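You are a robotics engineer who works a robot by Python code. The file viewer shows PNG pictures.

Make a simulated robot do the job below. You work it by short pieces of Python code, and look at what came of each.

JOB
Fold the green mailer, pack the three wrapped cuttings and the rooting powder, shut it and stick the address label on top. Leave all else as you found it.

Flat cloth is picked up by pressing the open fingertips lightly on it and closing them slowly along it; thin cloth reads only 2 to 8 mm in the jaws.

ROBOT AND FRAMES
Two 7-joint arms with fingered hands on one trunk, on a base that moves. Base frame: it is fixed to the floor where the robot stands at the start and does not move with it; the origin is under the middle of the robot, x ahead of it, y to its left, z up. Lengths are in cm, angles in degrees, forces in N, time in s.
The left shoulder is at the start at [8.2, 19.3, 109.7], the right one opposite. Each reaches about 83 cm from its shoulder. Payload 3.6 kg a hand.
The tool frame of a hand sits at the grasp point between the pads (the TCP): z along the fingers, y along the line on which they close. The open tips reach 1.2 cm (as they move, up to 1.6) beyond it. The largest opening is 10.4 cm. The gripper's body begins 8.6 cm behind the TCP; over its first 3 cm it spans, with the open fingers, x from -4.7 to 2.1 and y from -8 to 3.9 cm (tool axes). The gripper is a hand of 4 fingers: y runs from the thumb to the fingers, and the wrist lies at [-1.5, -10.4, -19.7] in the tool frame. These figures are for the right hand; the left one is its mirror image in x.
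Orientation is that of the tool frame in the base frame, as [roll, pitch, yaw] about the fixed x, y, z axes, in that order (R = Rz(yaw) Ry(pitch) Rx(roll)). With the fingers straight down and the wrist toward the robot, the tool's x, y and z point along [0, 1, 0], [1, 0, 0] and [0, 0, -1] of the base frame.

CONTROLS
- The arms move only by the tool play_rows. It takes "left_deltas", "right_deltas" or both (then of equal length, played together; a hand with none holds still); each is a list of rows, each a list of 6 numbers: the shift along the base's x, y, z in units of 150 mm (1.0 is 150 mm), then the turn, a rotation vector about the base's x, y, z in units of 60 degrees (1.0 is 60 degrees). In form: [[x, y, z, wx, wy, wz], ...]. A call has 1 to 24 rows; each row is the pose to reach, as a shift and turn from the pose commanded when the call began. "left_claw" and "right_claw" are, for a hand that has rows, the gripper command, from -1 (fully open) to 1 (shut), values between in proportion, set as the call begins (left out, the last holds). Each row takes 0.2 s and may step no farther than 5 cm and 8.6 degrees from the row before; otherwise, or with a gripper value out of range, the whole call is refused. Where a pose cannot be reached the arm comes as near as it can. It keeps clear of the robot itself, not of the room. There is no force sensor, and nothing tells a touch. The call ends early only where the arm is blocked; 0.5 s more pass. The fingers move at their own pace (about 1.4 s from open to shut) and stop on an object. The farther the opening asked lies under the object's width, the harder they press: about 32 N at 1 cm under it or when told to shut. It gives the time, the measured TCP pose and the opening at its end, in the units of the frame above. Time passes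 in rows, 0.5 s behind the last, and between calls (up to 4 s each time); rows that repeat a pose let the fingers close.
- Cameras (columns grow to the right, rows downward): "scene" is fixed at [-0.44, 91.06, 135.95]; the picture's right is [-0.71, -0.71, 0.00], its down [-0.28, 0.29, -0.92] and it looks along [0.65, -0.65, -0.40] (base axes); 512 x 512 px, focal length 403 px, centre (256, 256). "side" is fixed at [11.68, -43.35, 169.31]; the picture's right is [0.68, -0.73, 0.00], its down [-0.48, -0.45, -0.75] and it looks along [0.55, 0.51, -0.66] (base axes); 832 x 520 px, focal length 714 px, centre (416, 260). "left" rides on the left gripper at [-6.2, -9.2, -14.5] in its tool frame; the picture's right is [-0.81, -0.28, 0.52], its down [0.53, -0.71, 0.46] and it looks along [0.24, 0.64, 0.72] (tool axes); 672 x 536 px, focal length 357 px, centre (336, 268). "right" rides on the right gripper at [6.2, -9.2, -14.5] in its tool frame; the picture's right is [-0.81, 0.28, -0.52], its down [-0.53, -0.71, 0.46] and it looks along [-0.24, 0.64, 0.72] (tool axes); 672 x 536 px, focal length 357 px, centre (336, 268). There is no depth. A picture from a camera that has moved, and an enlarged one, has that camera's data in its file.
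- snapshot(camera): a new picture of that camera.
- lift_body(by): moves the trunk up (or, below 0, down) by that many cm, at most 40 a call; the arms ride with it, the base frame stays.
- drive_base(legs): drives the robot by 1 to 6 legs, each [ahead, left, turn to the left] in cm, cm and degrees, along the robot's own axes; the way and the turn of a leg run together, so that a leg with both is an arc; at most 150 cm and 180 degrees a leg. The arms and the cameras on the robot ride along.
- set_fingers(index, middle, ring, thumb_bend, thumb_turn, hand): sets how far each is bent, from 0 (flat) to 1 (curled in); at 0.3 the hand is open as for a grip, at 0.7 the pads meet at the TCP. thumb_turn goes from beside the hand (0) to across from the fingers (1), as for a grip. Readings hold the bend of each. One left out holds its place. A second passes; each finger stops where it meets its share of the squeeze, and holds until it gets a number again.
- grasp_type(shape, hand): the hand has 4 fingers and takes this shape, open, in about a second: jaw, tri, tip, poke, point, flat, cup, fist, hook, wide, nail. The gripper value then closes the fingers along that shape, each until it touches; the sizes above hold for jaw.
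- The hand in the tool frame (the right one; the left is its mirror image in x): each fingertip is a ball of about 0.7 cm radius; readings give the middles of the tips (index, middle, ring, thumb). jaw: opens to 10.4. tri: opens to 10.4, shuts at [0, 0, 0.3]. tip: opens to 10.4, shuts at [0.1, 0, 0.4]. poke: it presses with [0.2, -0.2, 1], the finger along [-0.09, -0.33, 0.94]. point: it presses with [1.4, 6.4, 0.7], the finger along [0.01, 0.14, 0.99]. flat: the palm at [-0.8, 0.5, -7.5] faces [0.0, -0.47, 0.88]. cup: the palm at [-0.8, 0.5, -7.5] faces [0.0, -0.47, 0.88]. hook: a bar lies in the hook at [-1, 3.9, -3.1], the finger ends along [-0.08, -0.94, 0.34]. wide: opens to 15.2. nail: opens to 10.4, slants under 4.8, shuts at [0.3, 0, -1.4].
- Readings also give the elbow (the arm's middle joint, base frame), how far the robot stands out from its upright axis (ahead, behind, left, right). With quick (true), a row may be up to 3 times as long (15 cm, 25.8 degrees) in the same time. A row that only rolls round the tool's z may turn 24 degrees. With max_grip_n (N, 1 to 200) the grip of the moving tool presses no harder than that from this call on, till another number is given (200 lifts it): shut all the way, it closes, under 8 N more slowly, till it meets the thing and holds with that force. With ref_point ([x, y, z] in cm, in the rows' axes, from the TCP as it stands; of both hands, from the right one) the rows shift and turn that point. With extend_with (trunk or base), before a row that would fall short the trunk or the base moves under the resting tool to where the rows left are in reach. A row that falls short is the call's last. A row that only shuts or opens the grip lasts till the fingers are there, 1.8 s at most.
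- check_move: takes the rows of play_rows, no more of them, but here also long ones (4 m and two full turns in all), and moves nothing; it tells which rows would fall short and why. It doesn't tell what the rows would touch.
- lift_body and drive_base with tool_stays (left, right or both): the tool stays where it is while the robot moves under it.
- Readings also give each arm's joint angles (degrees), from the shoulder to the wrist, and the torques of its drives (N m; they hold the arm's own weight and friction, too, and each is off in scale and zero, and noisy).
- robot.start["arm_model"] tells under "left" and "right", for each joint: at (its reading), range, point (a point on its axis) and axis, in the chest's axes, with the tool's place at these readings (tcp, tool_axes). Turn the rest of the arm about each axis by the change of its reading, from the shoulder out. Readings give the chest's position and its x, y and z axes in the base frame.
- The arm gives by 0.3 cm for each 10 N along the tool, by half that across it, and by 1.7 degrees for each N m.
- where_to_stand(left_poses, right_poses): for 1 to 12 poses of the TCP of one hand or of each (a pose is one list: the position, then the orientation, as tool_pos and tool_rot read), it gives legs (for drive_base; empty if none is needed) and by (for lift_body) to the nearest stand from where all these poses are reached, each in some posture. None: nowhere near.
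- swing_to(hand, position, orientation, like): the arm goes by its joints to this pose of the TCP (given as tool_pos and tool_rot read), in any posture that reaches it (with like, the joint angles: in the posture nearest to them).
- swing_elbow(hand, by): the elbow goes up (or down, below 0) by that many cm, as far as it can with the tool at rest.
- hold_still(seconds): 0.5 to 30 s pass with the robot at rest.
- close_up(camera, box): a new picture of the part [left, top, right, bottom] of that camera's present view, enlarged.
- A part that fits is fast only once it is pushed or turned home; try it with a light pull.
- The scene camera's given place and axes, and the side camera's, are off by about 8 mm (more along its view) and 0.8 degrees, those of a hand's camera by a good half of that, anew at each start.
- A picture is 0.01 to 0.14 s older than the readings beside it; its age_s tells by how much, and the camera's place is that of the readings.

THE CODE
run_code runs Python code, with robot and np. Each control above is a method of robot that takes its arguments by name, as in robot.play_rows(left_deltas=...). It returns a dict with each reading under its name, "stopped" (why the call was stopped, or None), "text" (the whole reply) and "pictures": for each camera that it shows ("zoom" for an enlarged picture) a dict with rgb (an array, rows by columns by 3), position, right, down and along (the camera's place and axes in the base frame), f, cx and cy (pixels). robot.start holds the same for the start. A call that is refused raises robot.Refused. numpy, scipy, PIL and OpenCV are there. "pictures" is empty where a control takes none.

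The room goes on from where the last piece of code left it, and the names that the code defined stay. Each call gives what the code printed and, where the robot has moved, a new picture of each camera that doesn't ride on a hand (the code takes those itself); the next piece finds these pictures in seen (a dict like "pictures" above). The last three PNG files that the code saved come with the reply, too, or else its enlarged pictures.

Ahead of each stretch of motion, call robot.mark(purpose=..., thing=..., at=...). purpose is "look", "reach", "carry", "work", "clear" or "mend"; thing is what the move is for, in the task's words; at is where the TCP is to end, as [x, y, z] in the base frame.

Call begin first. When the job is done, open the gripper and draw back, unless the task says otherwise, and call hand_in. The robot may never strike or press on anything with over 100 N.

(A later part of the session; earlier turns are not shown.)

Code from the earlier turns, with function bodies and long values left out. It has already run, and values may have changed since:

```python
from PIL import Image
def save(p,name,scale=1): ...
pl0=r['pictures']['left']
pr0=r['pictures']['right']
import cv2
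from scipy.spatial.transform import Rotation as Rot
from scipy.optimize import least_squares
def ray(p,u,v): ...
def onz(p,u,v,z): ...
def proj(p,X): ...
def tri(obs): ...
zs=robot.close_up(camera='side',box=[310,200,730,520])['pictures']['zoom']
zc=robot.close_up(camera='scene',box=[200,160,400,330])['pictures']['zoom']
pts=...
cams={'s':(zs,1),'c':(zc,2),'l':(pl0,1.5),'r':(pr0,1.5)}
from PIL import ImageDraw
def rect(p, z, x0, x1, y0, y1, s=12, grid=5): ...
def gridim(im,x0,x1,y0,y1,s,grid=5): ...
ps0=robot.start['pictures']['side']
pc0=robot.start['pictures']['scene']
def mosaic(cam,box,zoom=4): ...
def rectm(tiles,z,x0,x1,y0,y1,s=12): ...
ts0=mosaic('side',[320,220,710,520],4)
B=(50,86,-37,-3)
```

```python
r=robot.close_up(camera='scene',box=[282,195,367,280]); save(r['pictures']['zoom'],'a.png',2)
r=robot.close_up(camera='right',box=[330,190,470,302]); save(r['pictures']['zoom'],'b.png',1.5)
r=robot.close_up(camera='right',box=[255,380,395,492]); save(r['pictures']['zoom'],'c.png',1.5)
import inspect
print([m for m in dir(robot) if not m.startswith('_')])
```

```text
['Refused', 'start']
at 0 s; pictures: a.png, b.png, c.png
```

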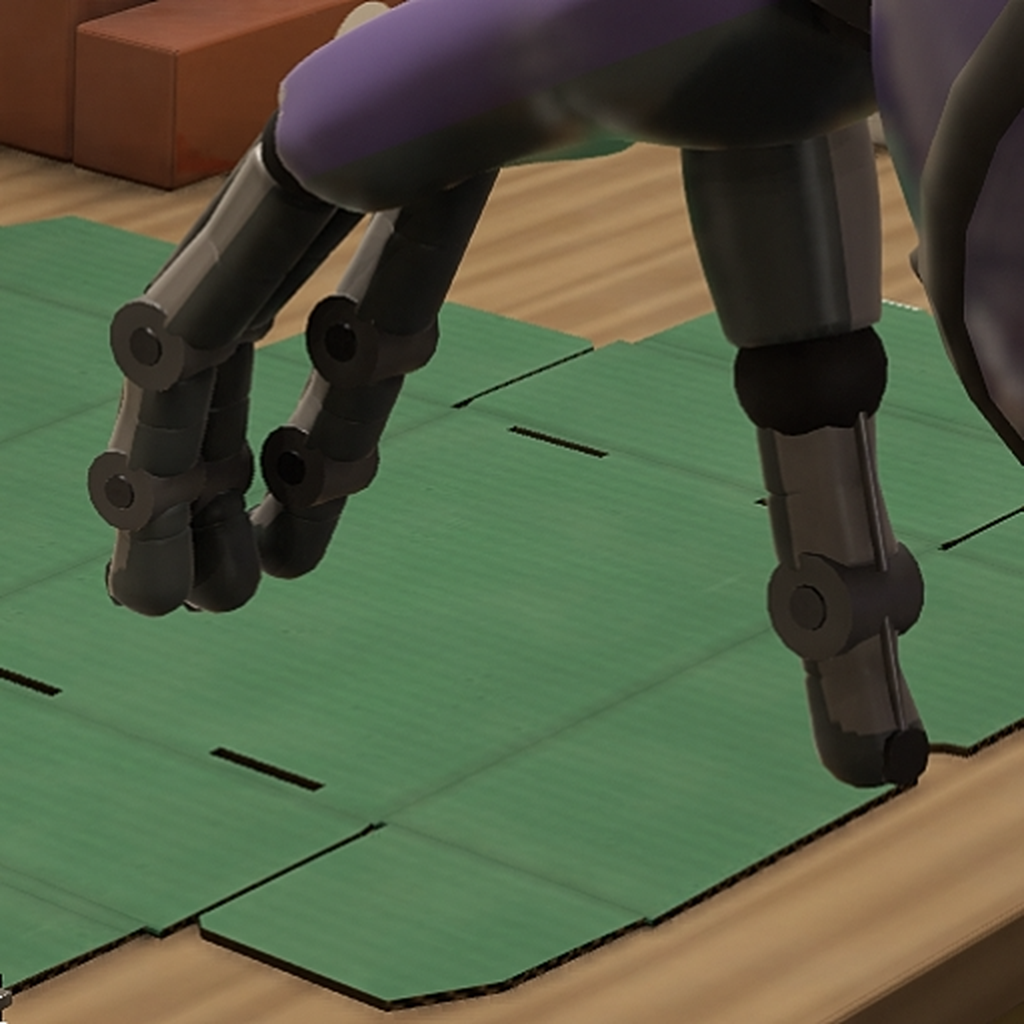

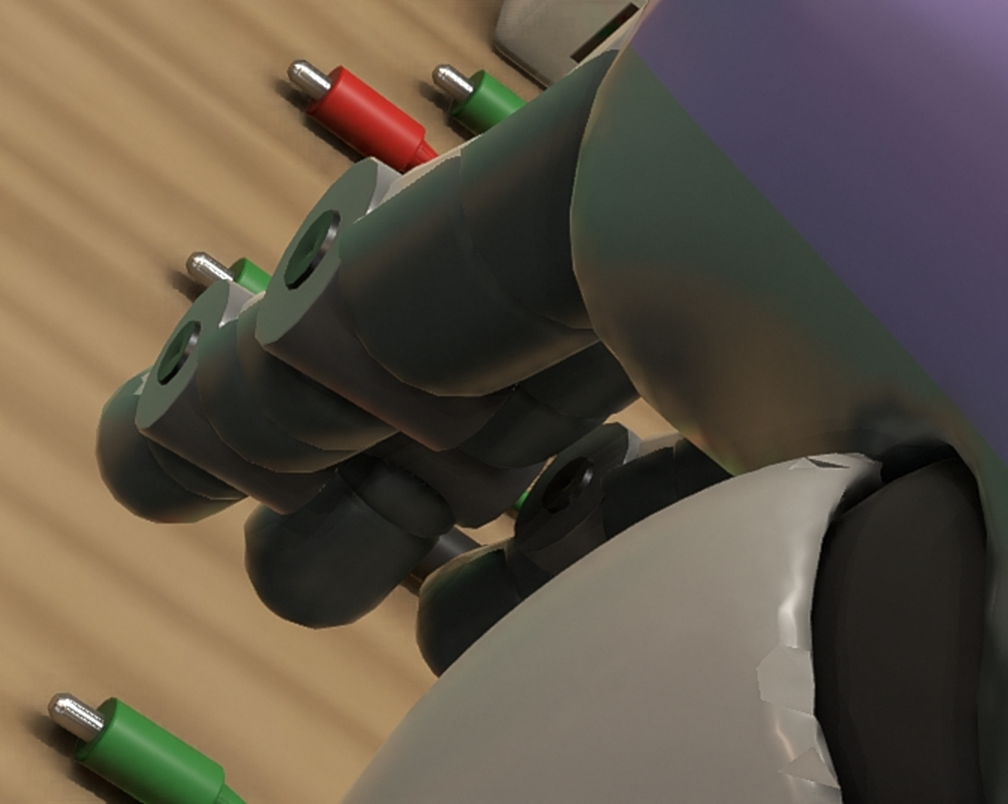

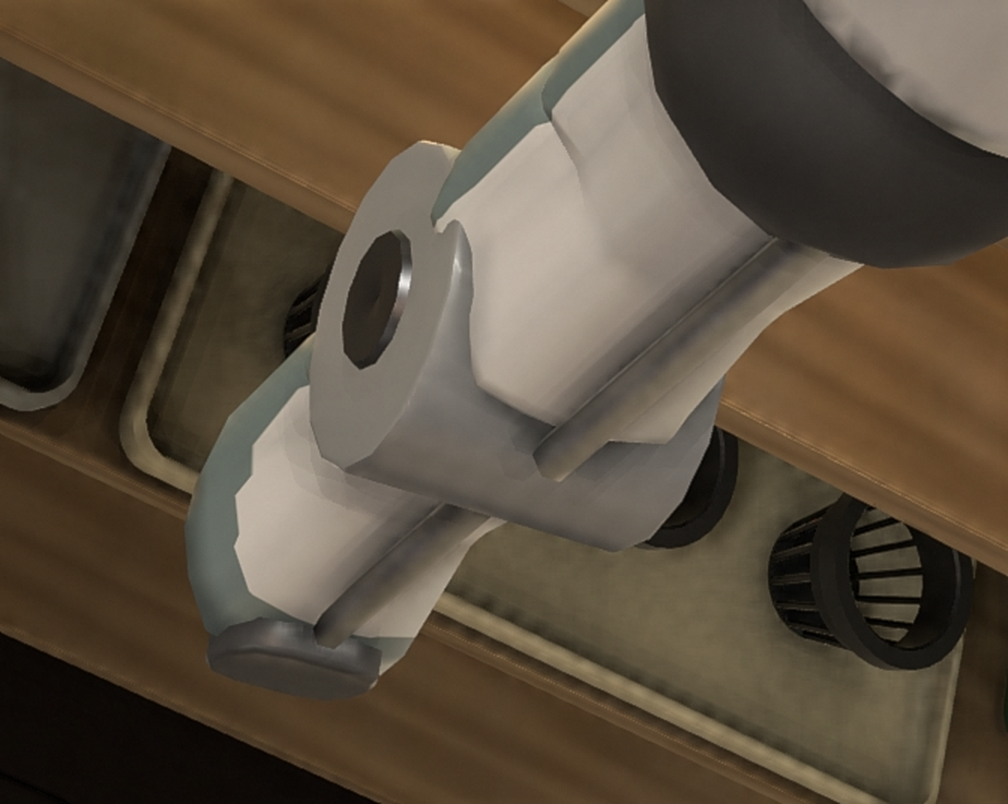

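```python
import time
r=robot.close_up(camera='scene',box=[372,372,512,512]); save(r['pictures']['zoom'],'a.png',1.5)
r=robot.close_up(camera='scene',box=[312,20,512,400]); save(r['pictures']['zoom'],'b.png',1.5)
for uv in [(462,445),(435,495),(490,470),(470,512)]:
    print(uv,[onz(pc0,*uv,z).round(1) for z in (0,8,16)])
for nm,L,R in [('base',[[68,0,89,180,0,90]],[[68,-10,89,180,0,90]]),
               ('lid',[[92,14,89,180,0,90]],[[92,-24,89,180,0,90]]),
               ('far',[[104,0,89,180,0,90]],None),
               ('dark',[[104,50,90,180,0,90]],None),
               ('dark tilt',[[104,50,90,160,0,90]],None),
               ('dark tilt2',[[104,50,90,-160,0,90]],None),
               ('label',[[49,37,95,180,0,90]],None)]:
    kw={'left_poses':L}
    if R: kw['right_poses']=R
    try: print(nm,robot.where_to_stand(**kw)['text'])
    except Exception as e: print(nm,e)
```

```text
(462, 445) [array([ 24.2, -52.2,   0. ]), array([ 22.8, -43.8,   8. ]), array([ 21.3, -35.3,  16. ])]
(435, 495) [array([ 23. , -23.1,   0. ]), array([ 21.7, -16.4,   8. ]), array([20.3, -9.7, 16. ])]
(490, 470) [array([ 12.4, -47.8,   0. ]), array([ 11.7, -39.7,   8. ]), array([ 10.9, -31.5,  16. ])]
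(470, 512) [array([ 12. , -25.4,   0. ]), array([ 11.2, -18.6,   8. ]), array([ 10.5, -11.7,  16. ])]
base legs: [[7.5, 0.0, 0.0]]
by: 0.0
lid legs: [[15.0, -7.5, 0.0]]
by: -10.0
far legs: None
by: None
dark legs: None
by: None
dark tilt legs: [[15.0, 45.0, 0.0], [0.0, 0.0, -60.0]]
by: -10.0
dark tilt2 legs: None
by: None
label legs: []
by: 0.0
at 0 s; pictures: scene, side, a.png, b.png
```

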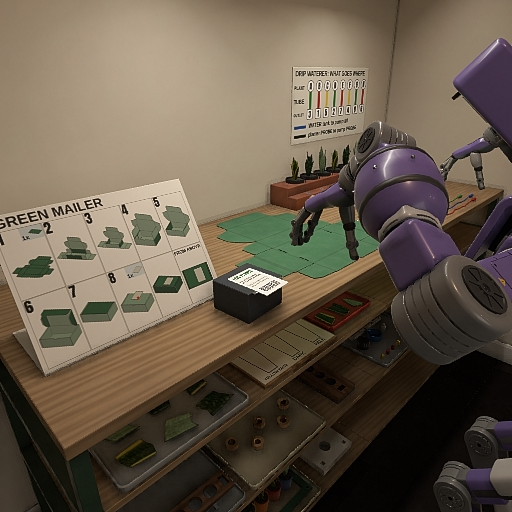

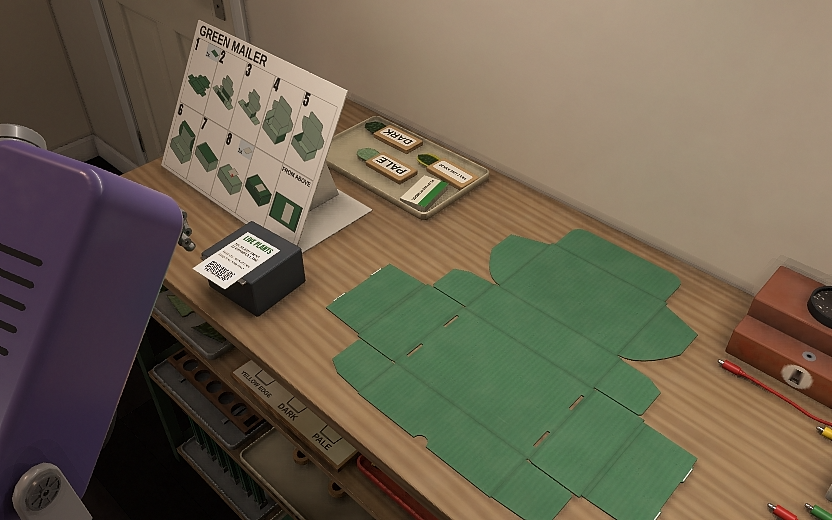

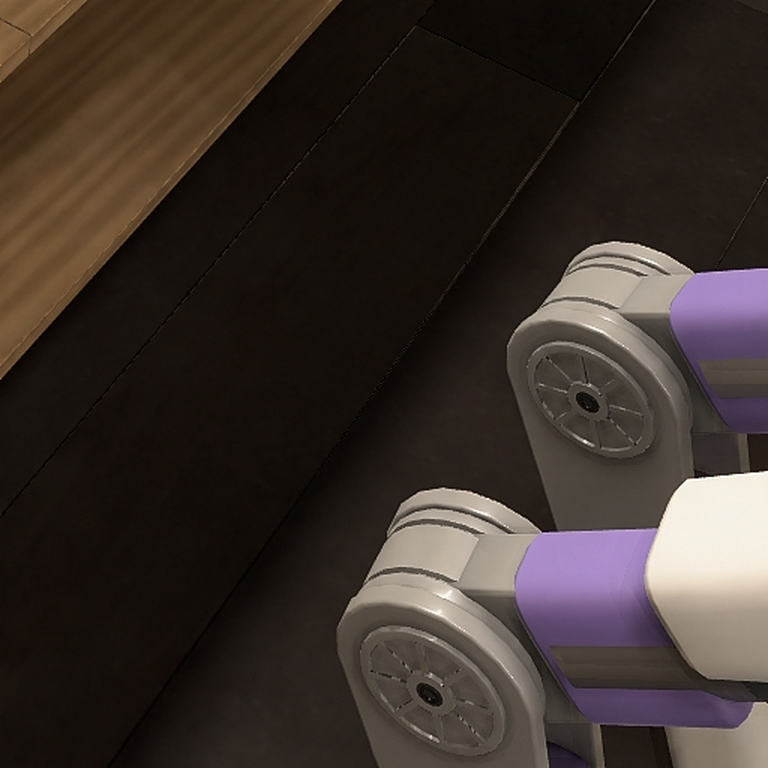

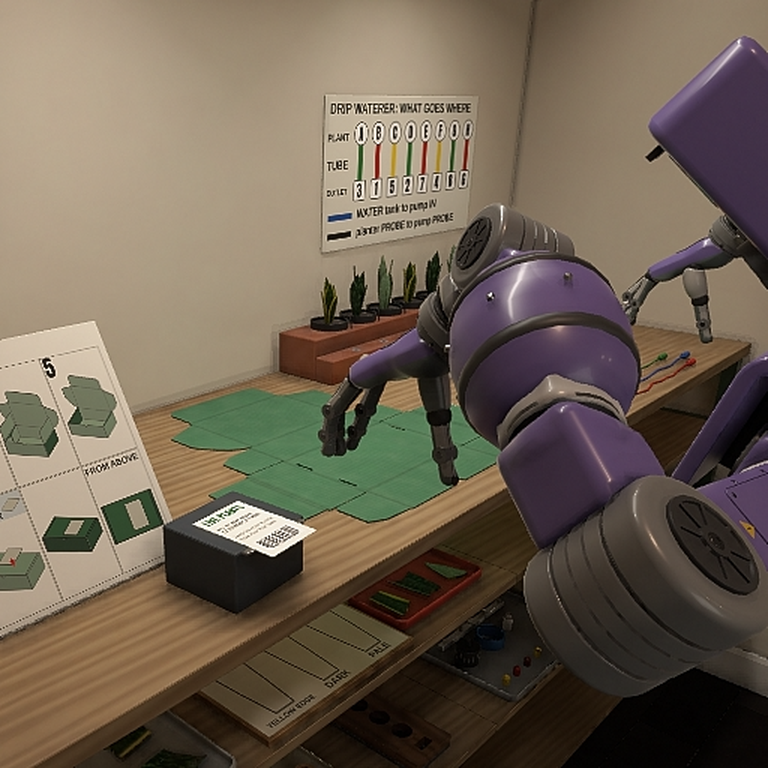

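```python
import pickle
from scipy.spatial import cKDTree
# ---------- blank model (u ahead, v left, origin at the base's middle)
def mir(P): return [(u,-v) for u,v in P]
def miru(P): return [(-u,v) for u,v in P]
earF=[(-8.15,12.0),(-8.15,19.0),(-8.6,19.4),(-13.8,19.4),(-15.05,16.85),(-15.35,12.0)]
sflap=[(15.8,11.08),(15.9,12.1),(16.55,13.3),(17.3,14.3),(18.5,15.35),(20.2,16.6),(22.2,17.8),(27.8,17.8),(30.1,11.08)]
outer=[(-7.85,12.22),(-7.95,12.9),(-7.95,20.05),(7.95,20.05),(7.95,12.9),(7.85,12.22)]
strip=[(-7.55,20.05),(-7.55,20.7),(7.55,20.7),(7.55,20.05)]
inner=[(-7.55,20.7),(-7.25,28.2),(-5.65,28.2),(-5.45,28.5),(-2.85,28.5),(-2.65,28.2),(2.65,28.2),(2.85,28.5),(5.45,28.5),(5.65,28.2),(7.25,28.2),(7.55,20.7)]
PAN={ # name:(parent,poly,hinge point,hinge axis for folding up)
'base':(None,[(-7.85,-12.22),(-7.85,12.22),(7.85,12.22),(7.85,-12.22)],None,None),
'F':('base',[(-7.85,-12),(-7.85,12),(-15.55,12),(-15.55,1.05),(-14.9,.85),(-14.5,0),(-14.9,-.85),(-15.55,-1.05),(-15.55,-12)],(-7.85,0),(0,1)),
'B':('base',[(7.85,-12),(7.85,12),(15.55,12),(15.55,-12)],(7.85,0),(0,-1)),
'eFL':('F',earF,(0,12),(1,0)),'eFR':('F',mir(earF),(0,-12),(-1,0)),
'eBL':('B',miru(earF),(0,12),(1,0)),'eBR':('B',mir(miru(earF)),(0,-12),(-1,0)),
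'lid':('B',[(15.55,-11.08),(15.55,11.08),(30.75,11.08),(30.75,-11.08)],(15.55,0),(0,-1)),
'fL':('lid',sflap,(0,11.08),(1,0)),'fR':('lid',mir(sflap),(0,-11.08),(-1,0)),
'tuck':('lid',[(30.75,10.55),(35.8,10.55),(36.8,10.3),(37.55,9.55),(37.8,8.5),(37.8,-8.5),(37.55,-9.55),(36.8,-10.3),(35.8,-10.55),(30.75,-10.55)],(30.75,0),(0,-1)),
'oL':('base',outer,(0,12.22),(1,0)),'sL':('oL',strip,(0,20.05),(1,0)),'iL':('sL',inner,(0,20.7),(1,0)),
'oR':('base',mir(outer),(0,-12.22),(-1,0)),'sR':('oR',mir(strip),(0,-20.05),(-1,0)),'iR':('sR',mir(inner),(0,-20.7),(-1,0)),
}
from matplotlib.path import Path as MPath
```

```text
Traceback (most recent call last):
  File "code10", line 24, in <module>
    from matplotlib.path import Path as MPath
ModuleNotFoundError: No module named 'matplotlib'
at 0 s; pictures: none, as the robot has not moved
```

```python
from scipy.ndimage import distance_transform_edt, map_coordinates
S=40
def uv2px(P): P=np.asarray(P,float); return np.stack([(P[...,0]+20)*S,(P[...,1]+33)*S],-1)
mask=np.zeros((66*S,62*S),np.uint8)
for n,(pa,poly,_,_) in PAN.items(): cv2.fillPoly(mask,[np.round(uv2px(poly)*8).astype(np.int32)],1,shift=3)
for su in(1,-1):
  for sv in (1,-1):
    cv2.fillPoly(mask,[np.round(uv2px([(su*2.55,sv*11.35),(su*5.75,sv*11.35),(su*5.75,sv*11.8),(su*2.55,sv*11.8)])*8).astype(np.int32)],0,shift=3)
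SDF=(distance_transform_edt(mask==0)-distance_transform_edt(mask==1))/S
def sdf(P): q=uv2px(P); return map_coordinates(SDF,[q[...,1],q[...,0]],order=1,mode='nearest')
def green(p):
    a=cv2.GaussianBlur(np.asarray(p['rgb']).astype(np.float32),(0,0),0.8)
    return ((a[...,1]>a[...,0]*1.08)&(a[...,1]>a[...,2]*1.05)&(a[...,1]>70))
def contour(p,step=3):
    m=green(p).astype(np.uint8); m=cv2.morphologyEx(m,cv2.MORPH_OPEN,np.ones((3,3)))
    cs,_=cv2.findContours(m,cv2.RETR_LIST,cv2.CHAIN_APPROX_NONE)
    P=[c[::step,0,:] for c in cs if len(c)>60]
    if not P: return np.zeros((0,2))
    P=np.concatenate(P)+0.5;h,w=m.shape
    return P[(P[:,0]>4)&(P[:,0]<w-4)&(P[:,1]>4)&(P[:,1]<h-4)]
CAL={k:np.zeros(6) for k in('side','scene','left','right')}
def cal(p,cam,c=None):
    c=CAL[cam] if c is None else c
    M=np.array([p['right'],p['down'],p['along']]).T
    U,_,Vt=np.linalg.svd(M);M=U@Vt
    q=dict(p);q['position']=np.array(p['position'])+M@c[:3]
    M2=M@Rot.from_rotvec(np.radians(c[3:])).as_matrix()
    q['right'],q['down'],q['along']=M2.T
    return q
def onzs(p,P,z):
    d=np.array(p['along'])+np.outer((P[:,0]-p['cx'])/p['f'],p['right'])+np.outer((P[:,1]-p['cy'])/p['f'],p['down'])
    return p['position']+d*((z-p['position'][2])/d[:,2])[:,None]
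tl0=mosaic('left',[360,0,672,220],3); tr0=mosaic('right',[0,0,330,235],3); tc0=mosaic('scene',[210,205,385,285],5)
OBS=[]
for cam,T,off in (('side',ts0,(68.2,-5.97)),('left',tl0,(68.8,-3.9)),('right',tr0,(69.2,-5)),('scene',tc0,(68.5,-5))):
    n=0
    for p in T:
        P=contour(p,5)
        if len(P)==0: continue
        X=onzs(p,P,88)
        k=np.abs(sdf(X[:,:2]-off))<2.0
        OBS.append((cam,{kk:v for kk,v in p.items() if kk!='rgb'},P[k]));n+=k.sum()
    print(cam,n)
CN=['side','scene','left','right']
def toblank(X,b):
    c,s=np.cos(np.radians(b[2])),np.sin(np.radians(b[2]));D=X[:,:2]-b[:2]
    return np.stack([(D[:,0]*c+D[:,1]*s)/b[4],(-D[:,0]*s+D[:,1]*c)/b[5]],-1)
def res(x,prior=True):
    b=x[:6];out=[]
    for cam,p,P in OBS:
        c=x[6+6*CN.index(cam):][:6]
        d=sdf(toblank(onzs(cal(p,cam,c),P,b[3]),b))/0.1
        out.append(np.sign(d)*np.sqrt(np.log1p(d*d))*0.4)
    for i,cam in enumerate(CN):
        k=1 if i<2 else 0.55
        out.append(x[6+6*i:12+6*i]/(np.array([.45,.45,.8,.46,.46,.46])*k))
    out.append([(b[4]-b[5])/0.01])
    return np.concatenate(out)
x0=np.r_[68.5,-5,0,88.5,1,1,np.zeros(24)]
def res0(x):
    b=x[:6];out=[]
    for cam,p,P in OBS:
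        c=x[6+6*CN.index(cam):][:6]
        out.append(sdf(toblank(onzs(cal(p,cam,c),P,b[3]),b))/2)
    out.append(x[6:]/.5);return np.concatenate(out)
s0=least_squares(res0,x0,loss='soft_l1',f_scale=.2,diff_step=None,x_scale='jac')
s1=least_squares(res,s0.x,x_scale='jac')
print(s1.x[:6].round(3));print(s1.x[6:].reshape(4,6).round(2))
cov=np.linalg.inv(s1.jac.T@s1.jac);print(np.sqrt(np.diag(cov))[:6].round(3))
for i,c in enumerate(CN): CAL[c]=s1.x[6+6*i:12+6*i]
for cam in CN:
    d=np.concatenate([sdf(toblank(onzs(cal(p,cam),P,s1.x[3]),s1.x[:6])) for c,p,P in OBS if c==cam]);print(cam,np.median(d).round(3),np.median(abs(d)).round(3))
```

```text
side 2342
left 1190
right 1037
scene 608
[68.7   -4.963  0.094 87.893  1.004  1.007]
[[ 0.41  0.06  0.29  0.41 -0.48  0.01]
 [ 0.29  0.45 -1.64 -0.08 -0.44  0.38]
 [ 0.16 -0.19 -0.06  0.23  0.71  0.17]
 [-0.15 -0.19 -0.3  -0.44 -0.45 -0.04]]
[0.289 0.196 0.131 0.279 0.005 0.005]
side -0.028 0.041
scene -0.041 0.074
left -0.022 0.035
right -0.007 0.032
at 0 s; pictures: 045_zoom.png, 046_zoom.png, 047_zoom.png
```

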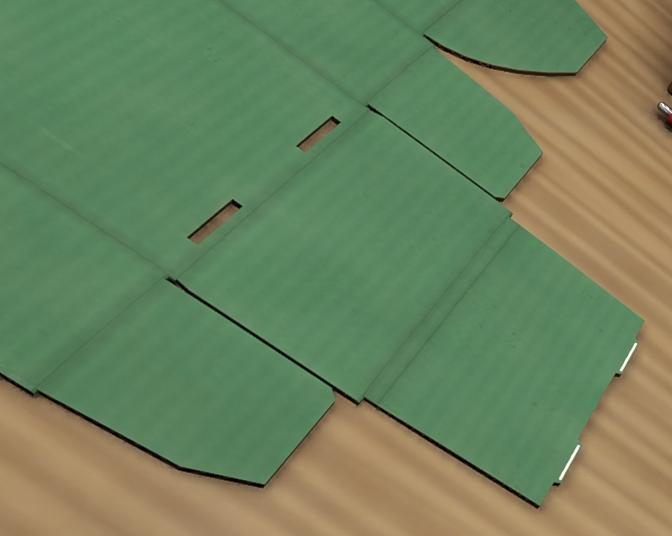

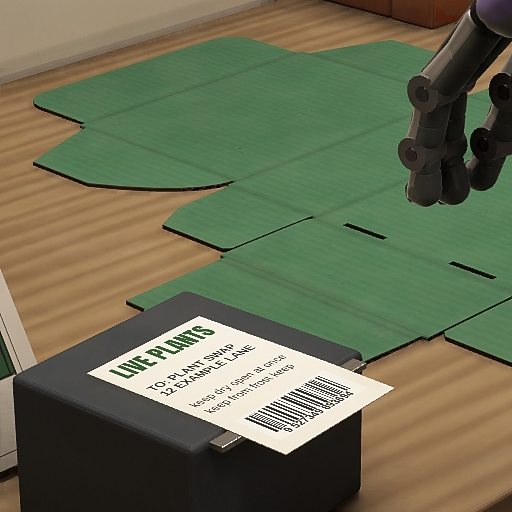

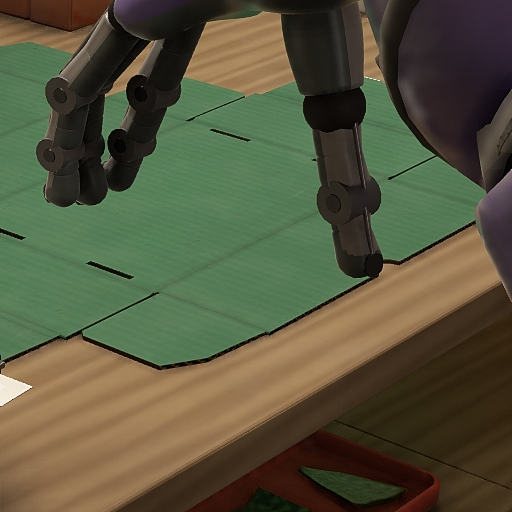

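```python
def Rm(rpy): return Rot.from_euler('xyz',rpy,degrees=True).as_matrix()
ST=robot.start
def toolT(r,h): return np.array(r[h+'_tool_pos'],float),Rm(r[h+'_tool_rot'])
zf=cal(robot.close_up(camera='scene',box=[282,195,367,280])['pictures']['zoom'],'scene')
pL,RL=toolT(ST,'left')
tips=pL+np.array(ST['left_fingertips'])@RL.T
print(proj(zf,tips)*2)
def onplane(p,u,v,P0,n):
    o,d=ray(p,u,v);return o+d*np.dot(P0-o,n)/np.dot(d,n)
for nm,u,v,xt in [('ringtip',151,574,2.83),('ringDIP',120,490,2.83+.9),('ringPIP',147,345,2.9+.95),('ringMCP',325,140,3.0),('idxtip',293,540,-.62),('idxDIP',290,467,-.62+.9),('idxPIP',340,340,-.7+.95),('thtip',865,740,0),('thIP',806,607,1.1),('thMCP',810,380,0),('thbase',780,150,0)]:
    X=onplane(zf,u/2,v/2,pL+RL[:,0]*xt,RL[:,0]);print(nm,((X-pL)@RL).round(2))
AM=ST['arm_model']
def fk(h,q,chest=None,allp=False):
    m=AM[h];R=np.eye(3);t=np.zeros(3);P=[];A=[]
    for i in range(7):
        p=np.array(m['point'][i]);a=np.array(m['axis'][i]);a=a/np.linalg.norm(a)
        P.append(R@p+t);A.append(R@a)
        Ri=Rot.from_rotvec(a*np.radians(q[i]-m['at'][i])).as_matrix()
        t=R@(p-Ri@p)+t;R=R@Ri
    tcp=R@np.array(m['tcp'])+t;Rt=R@np.array(m['tool_axes']).T
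    cp,cR=chest
    if allp: return cp+cR@tcp,cR@Rt,cp+np.array(P)@cR.T,np.array(A)@cR.T
    return cp+cR@tcp,cR@Rt
def chestof(r): return np.array(r['chest position'],float),np.array(r['chest axes'],float).T
for h in('left','right'):
    t,R,P,A=fk(h,ST[h+'_joint angles'],chestof(ST),True);print(t.round(2),P.round(1))
    if h=='left':
        c=cal(pc0,'scene');I=Image.fromarray(pc0['rgb']).resize((1024,1024));d=ImageDraw.Draw(I)
        for X in list(P)+[t]:
            u,v=proj(c,X)*2;rr=5*2*403/np.dot(X-c['position'],c['along']);d.ellipse([u-rr,v-rr,u+rr,v+rr],outline='yellow');d.ellipse([u-2,v-2,u+2,v+2],fill='red')
        I.save('a.png')
print(robot.check_move(left_deltas=[[1,-1,-1,0,0,0],[2.5,-1,-1,0,0,0],[4,-1,-1,0,0,0]])['text'])
```

```text
[[306.91377235 511.92617135]
 [229.90687182 544.96828331]
 [169.211208   548.44899078]
 [884.55278268 709.1755714 ]]
ringtip [2.83 6.31 0.56]
ringDIP [ 3.73  6.27 -1.17]
ringPIP [ 3.85  5.7  -3.82]
ringMCP [ 3.    3.01 -7.58]
idxtip [-0.62  6.07  0.87]
idxDIP [ 0.28  5.5  -0.84]
idxPIP [ 0.25  4.62 -3.27]
thtip [-0.   -5.55  0.82]
thIP [ 1.1  -4.98 -1.54]
thMCP [-0.   -4.02 -4.64]
thbase [ 0.   -3.16 -8.05]
[ 39.47  31.27 106.73] [[  8.3  12.3 109.7]
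 [  8.3  19.1 109.7]
 [  8.1  28.5 110.3]
 [ 10.   50.2 113.4]
 [ 17.1  46.1 118.4]
 [ 29.   32.8 126.5]
 [ 32.3  32.8 122.1]]
[ 40.04 -37.08 106.76] [[  8.3 -12.6 109.7]
 [  8.3 -19.4 109.7]
 [  7.2 -28.7 110.1]
 [  7.1 -50.6 112.7]
 [ 15.1 -48.4 117.8]
 [ 29.6 -38.5 126.5]
 [ 32.9 -38.6 122.1]]
left hand would fall short: row 2, 3 (row 2: joint 2 at its end (1 is at the shoulder); short by 6.5 cm and 0.0 degrees; no clear posture reaches the last pose from here; it does with the base 30.0 cm ahead and 0.0 to the left; with extend_with the robot looks for a place from which the rows are in reach)
left fingertips at the last pose, as now bent (base frame): [[105.2, 15.8, 91.5], [105.3, 17.5, 91.4], [105.4, 19.2, 91.8], [93.5, 16.4, 91.6]]
at 0 s; pictures: scene, side, a.png
```

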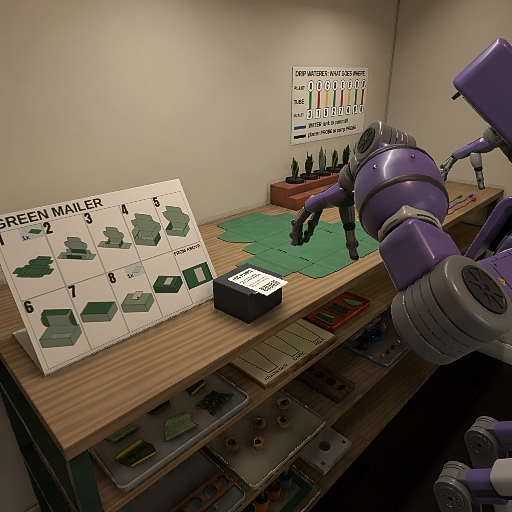

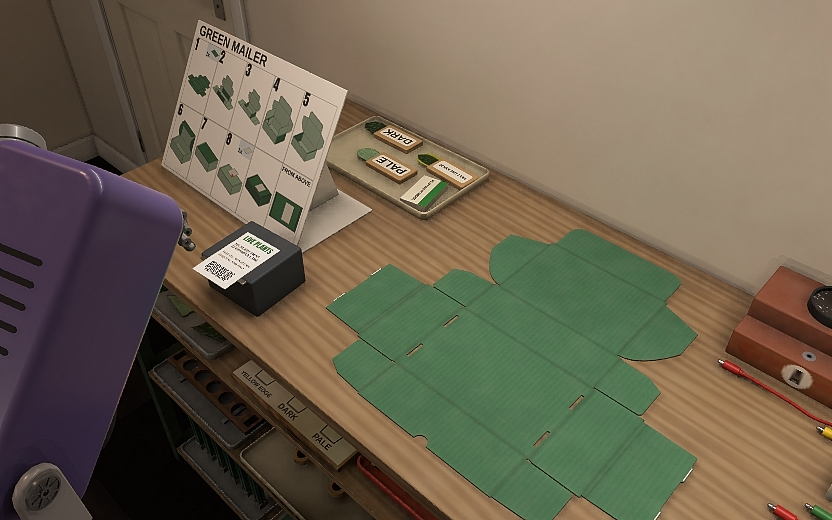

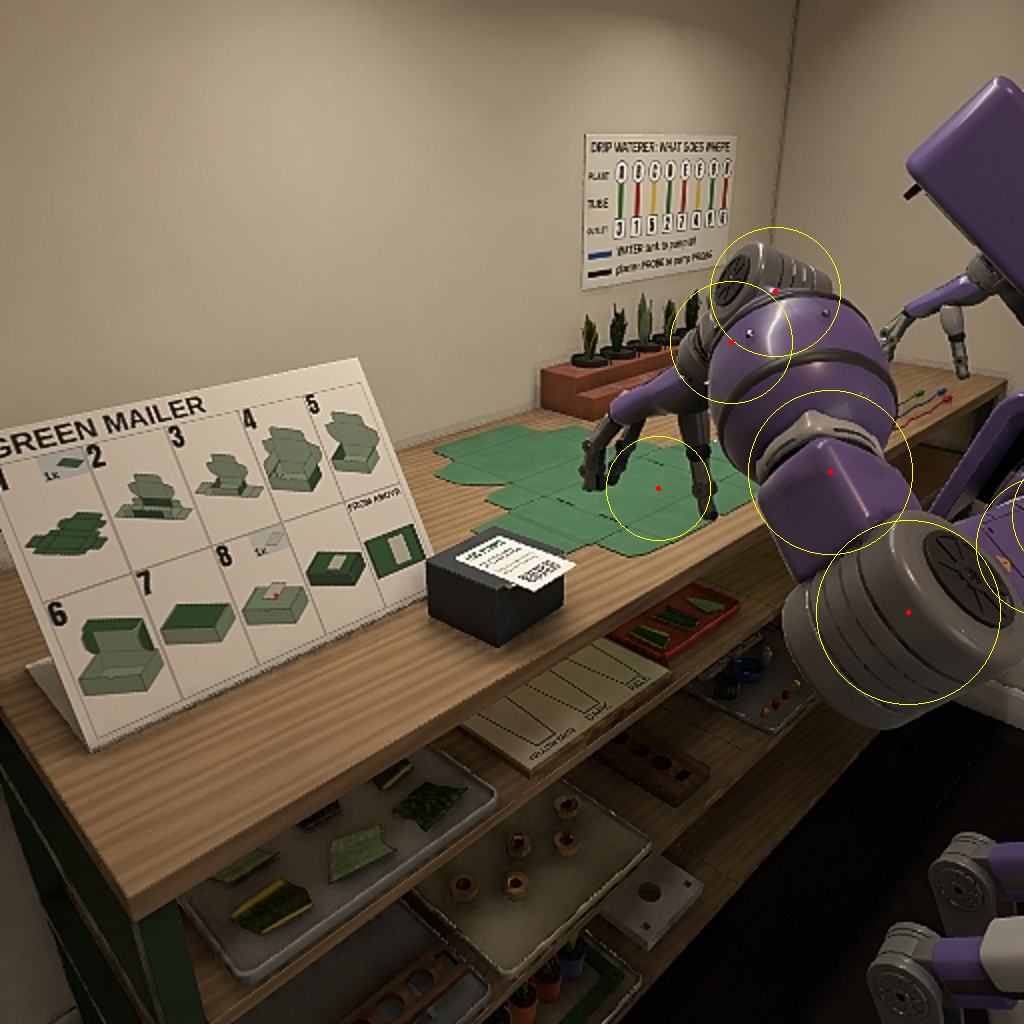

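```python
def tipsW(r,h):
    p,R=toolT(r,h);return p+np.array(r[h+'_fingertips'])@R.T
def drawtips(p,cam,T,sc=1.5,r=0.7):
    c=cal(p,cam);I=Image.fromarray(p['rgb']);I=I.resize((int(I.width*sc),int(I.height*sc)),Image.LANCZOS);d=ImageDraw.Draw(I)
    for X in T:
        u,v=proj(c,X)*sc;rr=r*sc*c['f']/np.dot(X-c['position'],c['along'])
        if rr>0: d.ellipse([u-rr,v-rr,u+rr,v+rr],outline='yellow');d.ellipse([u-2,v-2,u+2,v+2],fill='red')
        print((round(u),round(v),round(rr)),end=' ')
    print();return I
zl1=robot.close_up(camera='left',box=[202,190,342,302])['pictures']['zoom']
zl2=robot.close_up(camera='left',box=[290,400,430,512])['pictures']['zoom']
zr1=robot.close_up(camera='right',box=[310,190,450,302])['pictures']['zoom']
zr2=robot.close_up(camera='right',box=[240,390,380,502])['pictures']['zoom']
zc2=robot.close_up(camera='scene',box=[427,125,512,210])['pictures']['zoom']
def hcat(Is):
    W=sum(i.width for i in Is);H=max(i.height for i in Is);O=Image.new('RGB',(W,H));x=0
    for i in Is:O.paste(i,(x,0));x+=i.width
    return O
hcat([drawtips(zl1,'left',tipsW(ST,'left')[:3],1),drawtips(zl2,'left',tipsW(ST,'left')[3:],1)]).save('a.png')
hcat([drawtips(zr1,'right',tipsW(ST,'right')[:3],1),drawtips(zr2,'right',tipsW(ST,'right')[3:],1)]).save('b.png')
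drawtips(zc2,'scene',tipsW(ST,'right'),2).save('c.png')
```

```text
(528, 329, 55) (421, 398, 54) (304, 454, 53) 
(378, 326, 84) 
(230, 302, 54) (328, 373, 53) (444, 425, 52) 
(301, 329, 81) 
(167, 670, 27) (192, 663, 27) (221, 636, 27) (667, 739, 29)
at 0 s; pictures: a.png, b.png, c.png
```

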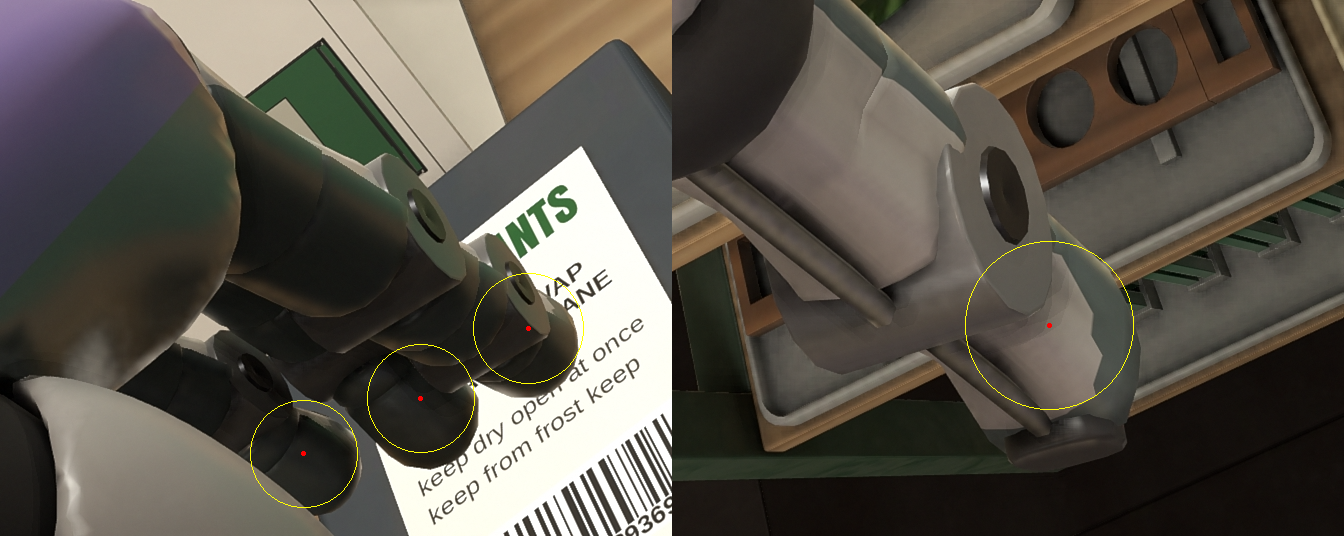

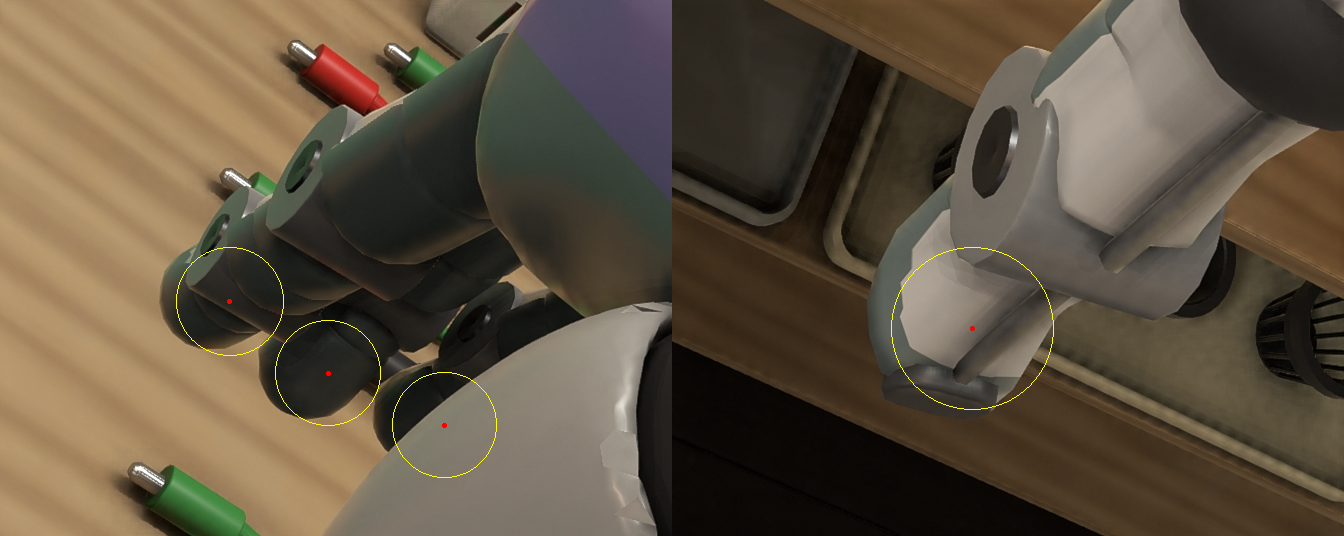

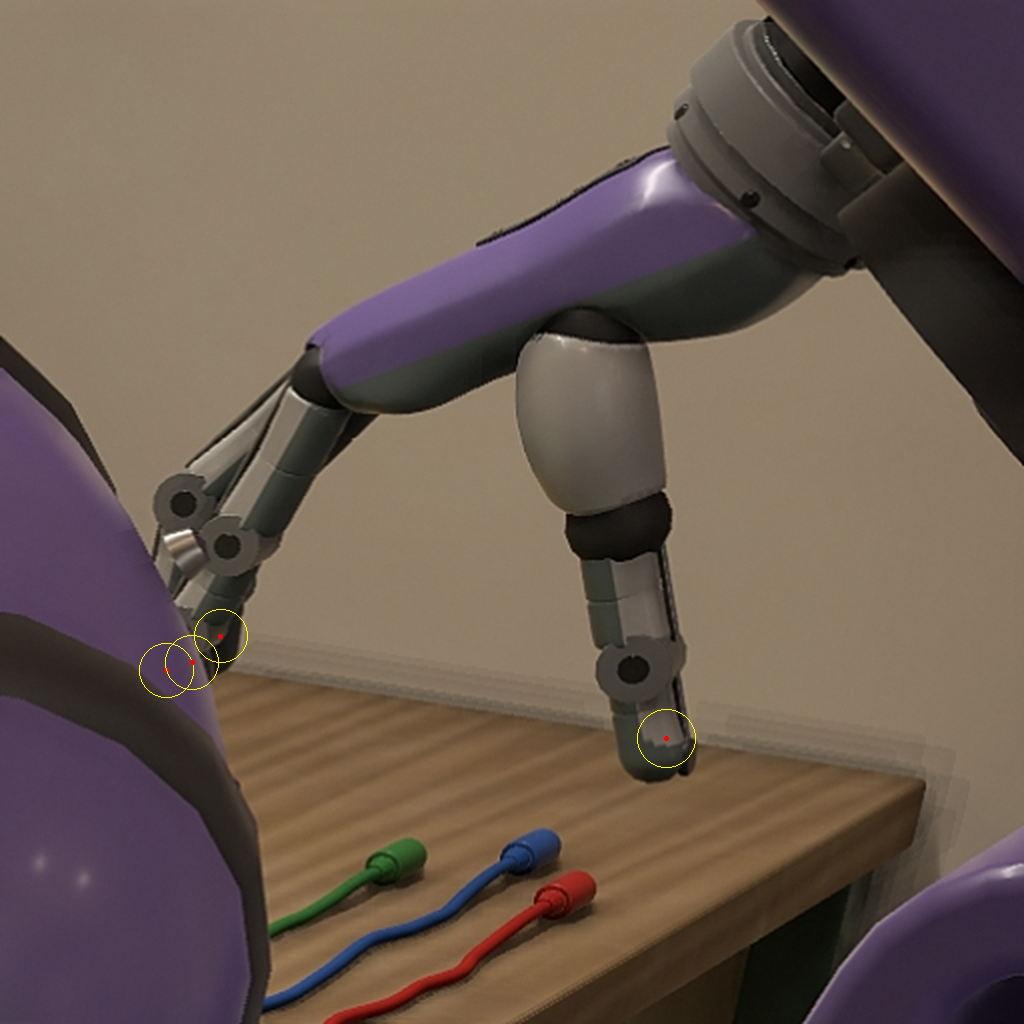

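```python
def nop(p): return {k:v for k,v in p.items() if k!='rgb'}
zf_raw=robot.close_up(camera='scene',box=[282,195,367,280])['pictures']['zoom']
TL,TR=tipsW(ST,'left'),tipsW(ST,'right')
KN=[('left',nop(zl1),TL[0],(527,343)),('left',nop(zl1),TL[1],(427,416)),('left',nop(zl1),TL[2],(310,464)),('left',nop(zl2),TL[3],(381,366)),
('right',nop(zr1),TR[0],(212,297)),('right',nop(zr1),TR[1],(312,366)),('right',nop(zr1),TR[2],(425,415)),('right',nop(zr2),TR[3],(276,327)),
('scene',nop(zc2),TR[3],(325,374)),('scene',nop(zf_raw),TL[2],(75.5,287)),('scene',nop(zf_raw),TL[1],(110.5,286)),('scene',nop(zf_raw),TL[0],(146.5,270)),('scene',nop(zf_raw),TL[3],(429,371))]
def resK(x):
    out=[res(x)]
    for cam,p,X,uv in KN:
        c=cal(p,cam,x[6+6*CN.index(cam):][:6])
        out.append((proj(c,X)-uv)*np.dot(X-c['position'],c['along'])/c['f']/0.2)
    return np.concatenate(out)
s1=least_squares(resK,s1.x,x_scale='jac')
print(s1.x[:6].round(3));print(s1.x[6:].reshape(4,6).round(2)); print((resK(s1.x)[-26:]*.2).round(2))
cov=np.linalg.inv(s1.jac.T@s1.jac);print(np.sqrt(np.diag(cov))[:6].round(3))
for i,c in enumerate(CN): CAL[c]=s1.x[6+6*i:12+6*i]
cs,cc,cl,cr=cal(ps0,'side'),cal(pc0,'scene'),cal(pl0,'left'),cal(pr0,'right')
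print('sign TR',tri([(cs,347,91),(cc,179,179.5),(cl,237/1.5,57/1.5)]))
print('sign TL',onplane(cs,199,20,tri([(cs,347,91),(cc,179,179.5),(cl,237/1.5,57/1.5)])[0],np.array([0,0,1.])))
zt=s1.x[3]-.2
print('sign foot',onz(cs,372,210,zt),onz(cs,161,167,zt),onz(cc,46,375,zt))
zl=cal(robot.close_up(camera='side',box=[170,205,330,325])['pictures']['zoom'],'side');zc_=cal(zc,'scene')
for nm,a,b,c in [('lab BL',(407,118),(140,686),None),('lab BR',(546,196),(259,629),(486,331)),('lab FR',(307,364),(454,700),(547,441)),('lab FL',(167,275),(342,771),(452,508))]:
    o=[(zl,*a),(zc_,b[0]/2,b[1]/2)]
    if c:o.append((cl,c[0]/1.5,c[1]/1.5))
    print(nm,tri(o))
print('disp foot',onz(zl,450,484,zt),onz(zl,657,333,zt),onz(zc_,125,456,zt),onz(zc_,36,417,zt))
print('table edge',onz(cs,300,390,zt),onz(cc,70,457,zt),onz(cs,600,221,zt))
B=(44,114,-45,70)
gridim(rect(cs,zt,*B,s=11),*B,11).save('a.png')
B=(44,114,-90,10)
gridim(rect(cr,zt,*B,s=11),*B,11).save('b.png')
```

```text
[ 6.8541e+01 -5.1710e+00  8.0000e-03  8.8252e+01  1.0020e+00  1.0050e+00]
[[ 0.37 -0.    0.09  0.41 -0.41  0.06]
 [ 0.42  0.02 -1.59 -0.11 -0.37  0.41]
 [ 0.16 -0.39 -0.31  0.3   0.79  0.22]
 [ 0.03 -0.17 -0.53 -0.46 -0.4   0.03]]
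[-0.    0.05 -0.09 -0.01 -0.07  0.09 -0.07 -0.26  0.02  0.04 -0.    0.07
  0.02  0.1   0.06 -0.13  0.1   0.11  0.07 -0.04 -0.08 -0.07  0.01 -0.1
  0.19 -0.12]
[0.116 0.086 0.087 0.105 0.003 0.002]
sign TR (array([ 80.45576289,  36.41675779, 114.28407364]), [0.08, 0.15, 0.09])
sign TL [ 80.67528702  78.54828284 114.28407364]
sign foot [84.56051938 36.6235443  88.05223322] [65.38514369 78.77459464 88.05223322] [66.05635641 78.02235134 88.05223322]
lab BL (array([59.72849534, 39.86770752, 95.58957931]), [0.04, 0.04])
lab BR (array([60.26675905, 32.19801874, 95.60924895]), [0.09, 0.06, 0.03])
lab FR (array([49.01882491, 31.37119852, 95.52406434]), [0.06, 0.11, 0.14])
lab FL (array([48.449696  , 38.94002493, 95.43483854]), [0.05, 0.04, 0.06])
disp foot [52.61464532 29.72924047 88.05223322] [63.08696717 30.44051853 88.05223322] [51.97449406 40.91166696 88.05223322] [62.28691185 42.11268919 88.05223322]
table edge [47.71019032 13.44088795 88.05223322] [45.65934304 81.99971459 88.05223322] [110.80723354   3.33550877  88.05223322]
at 0 s; pictures: a.png, b.png
```

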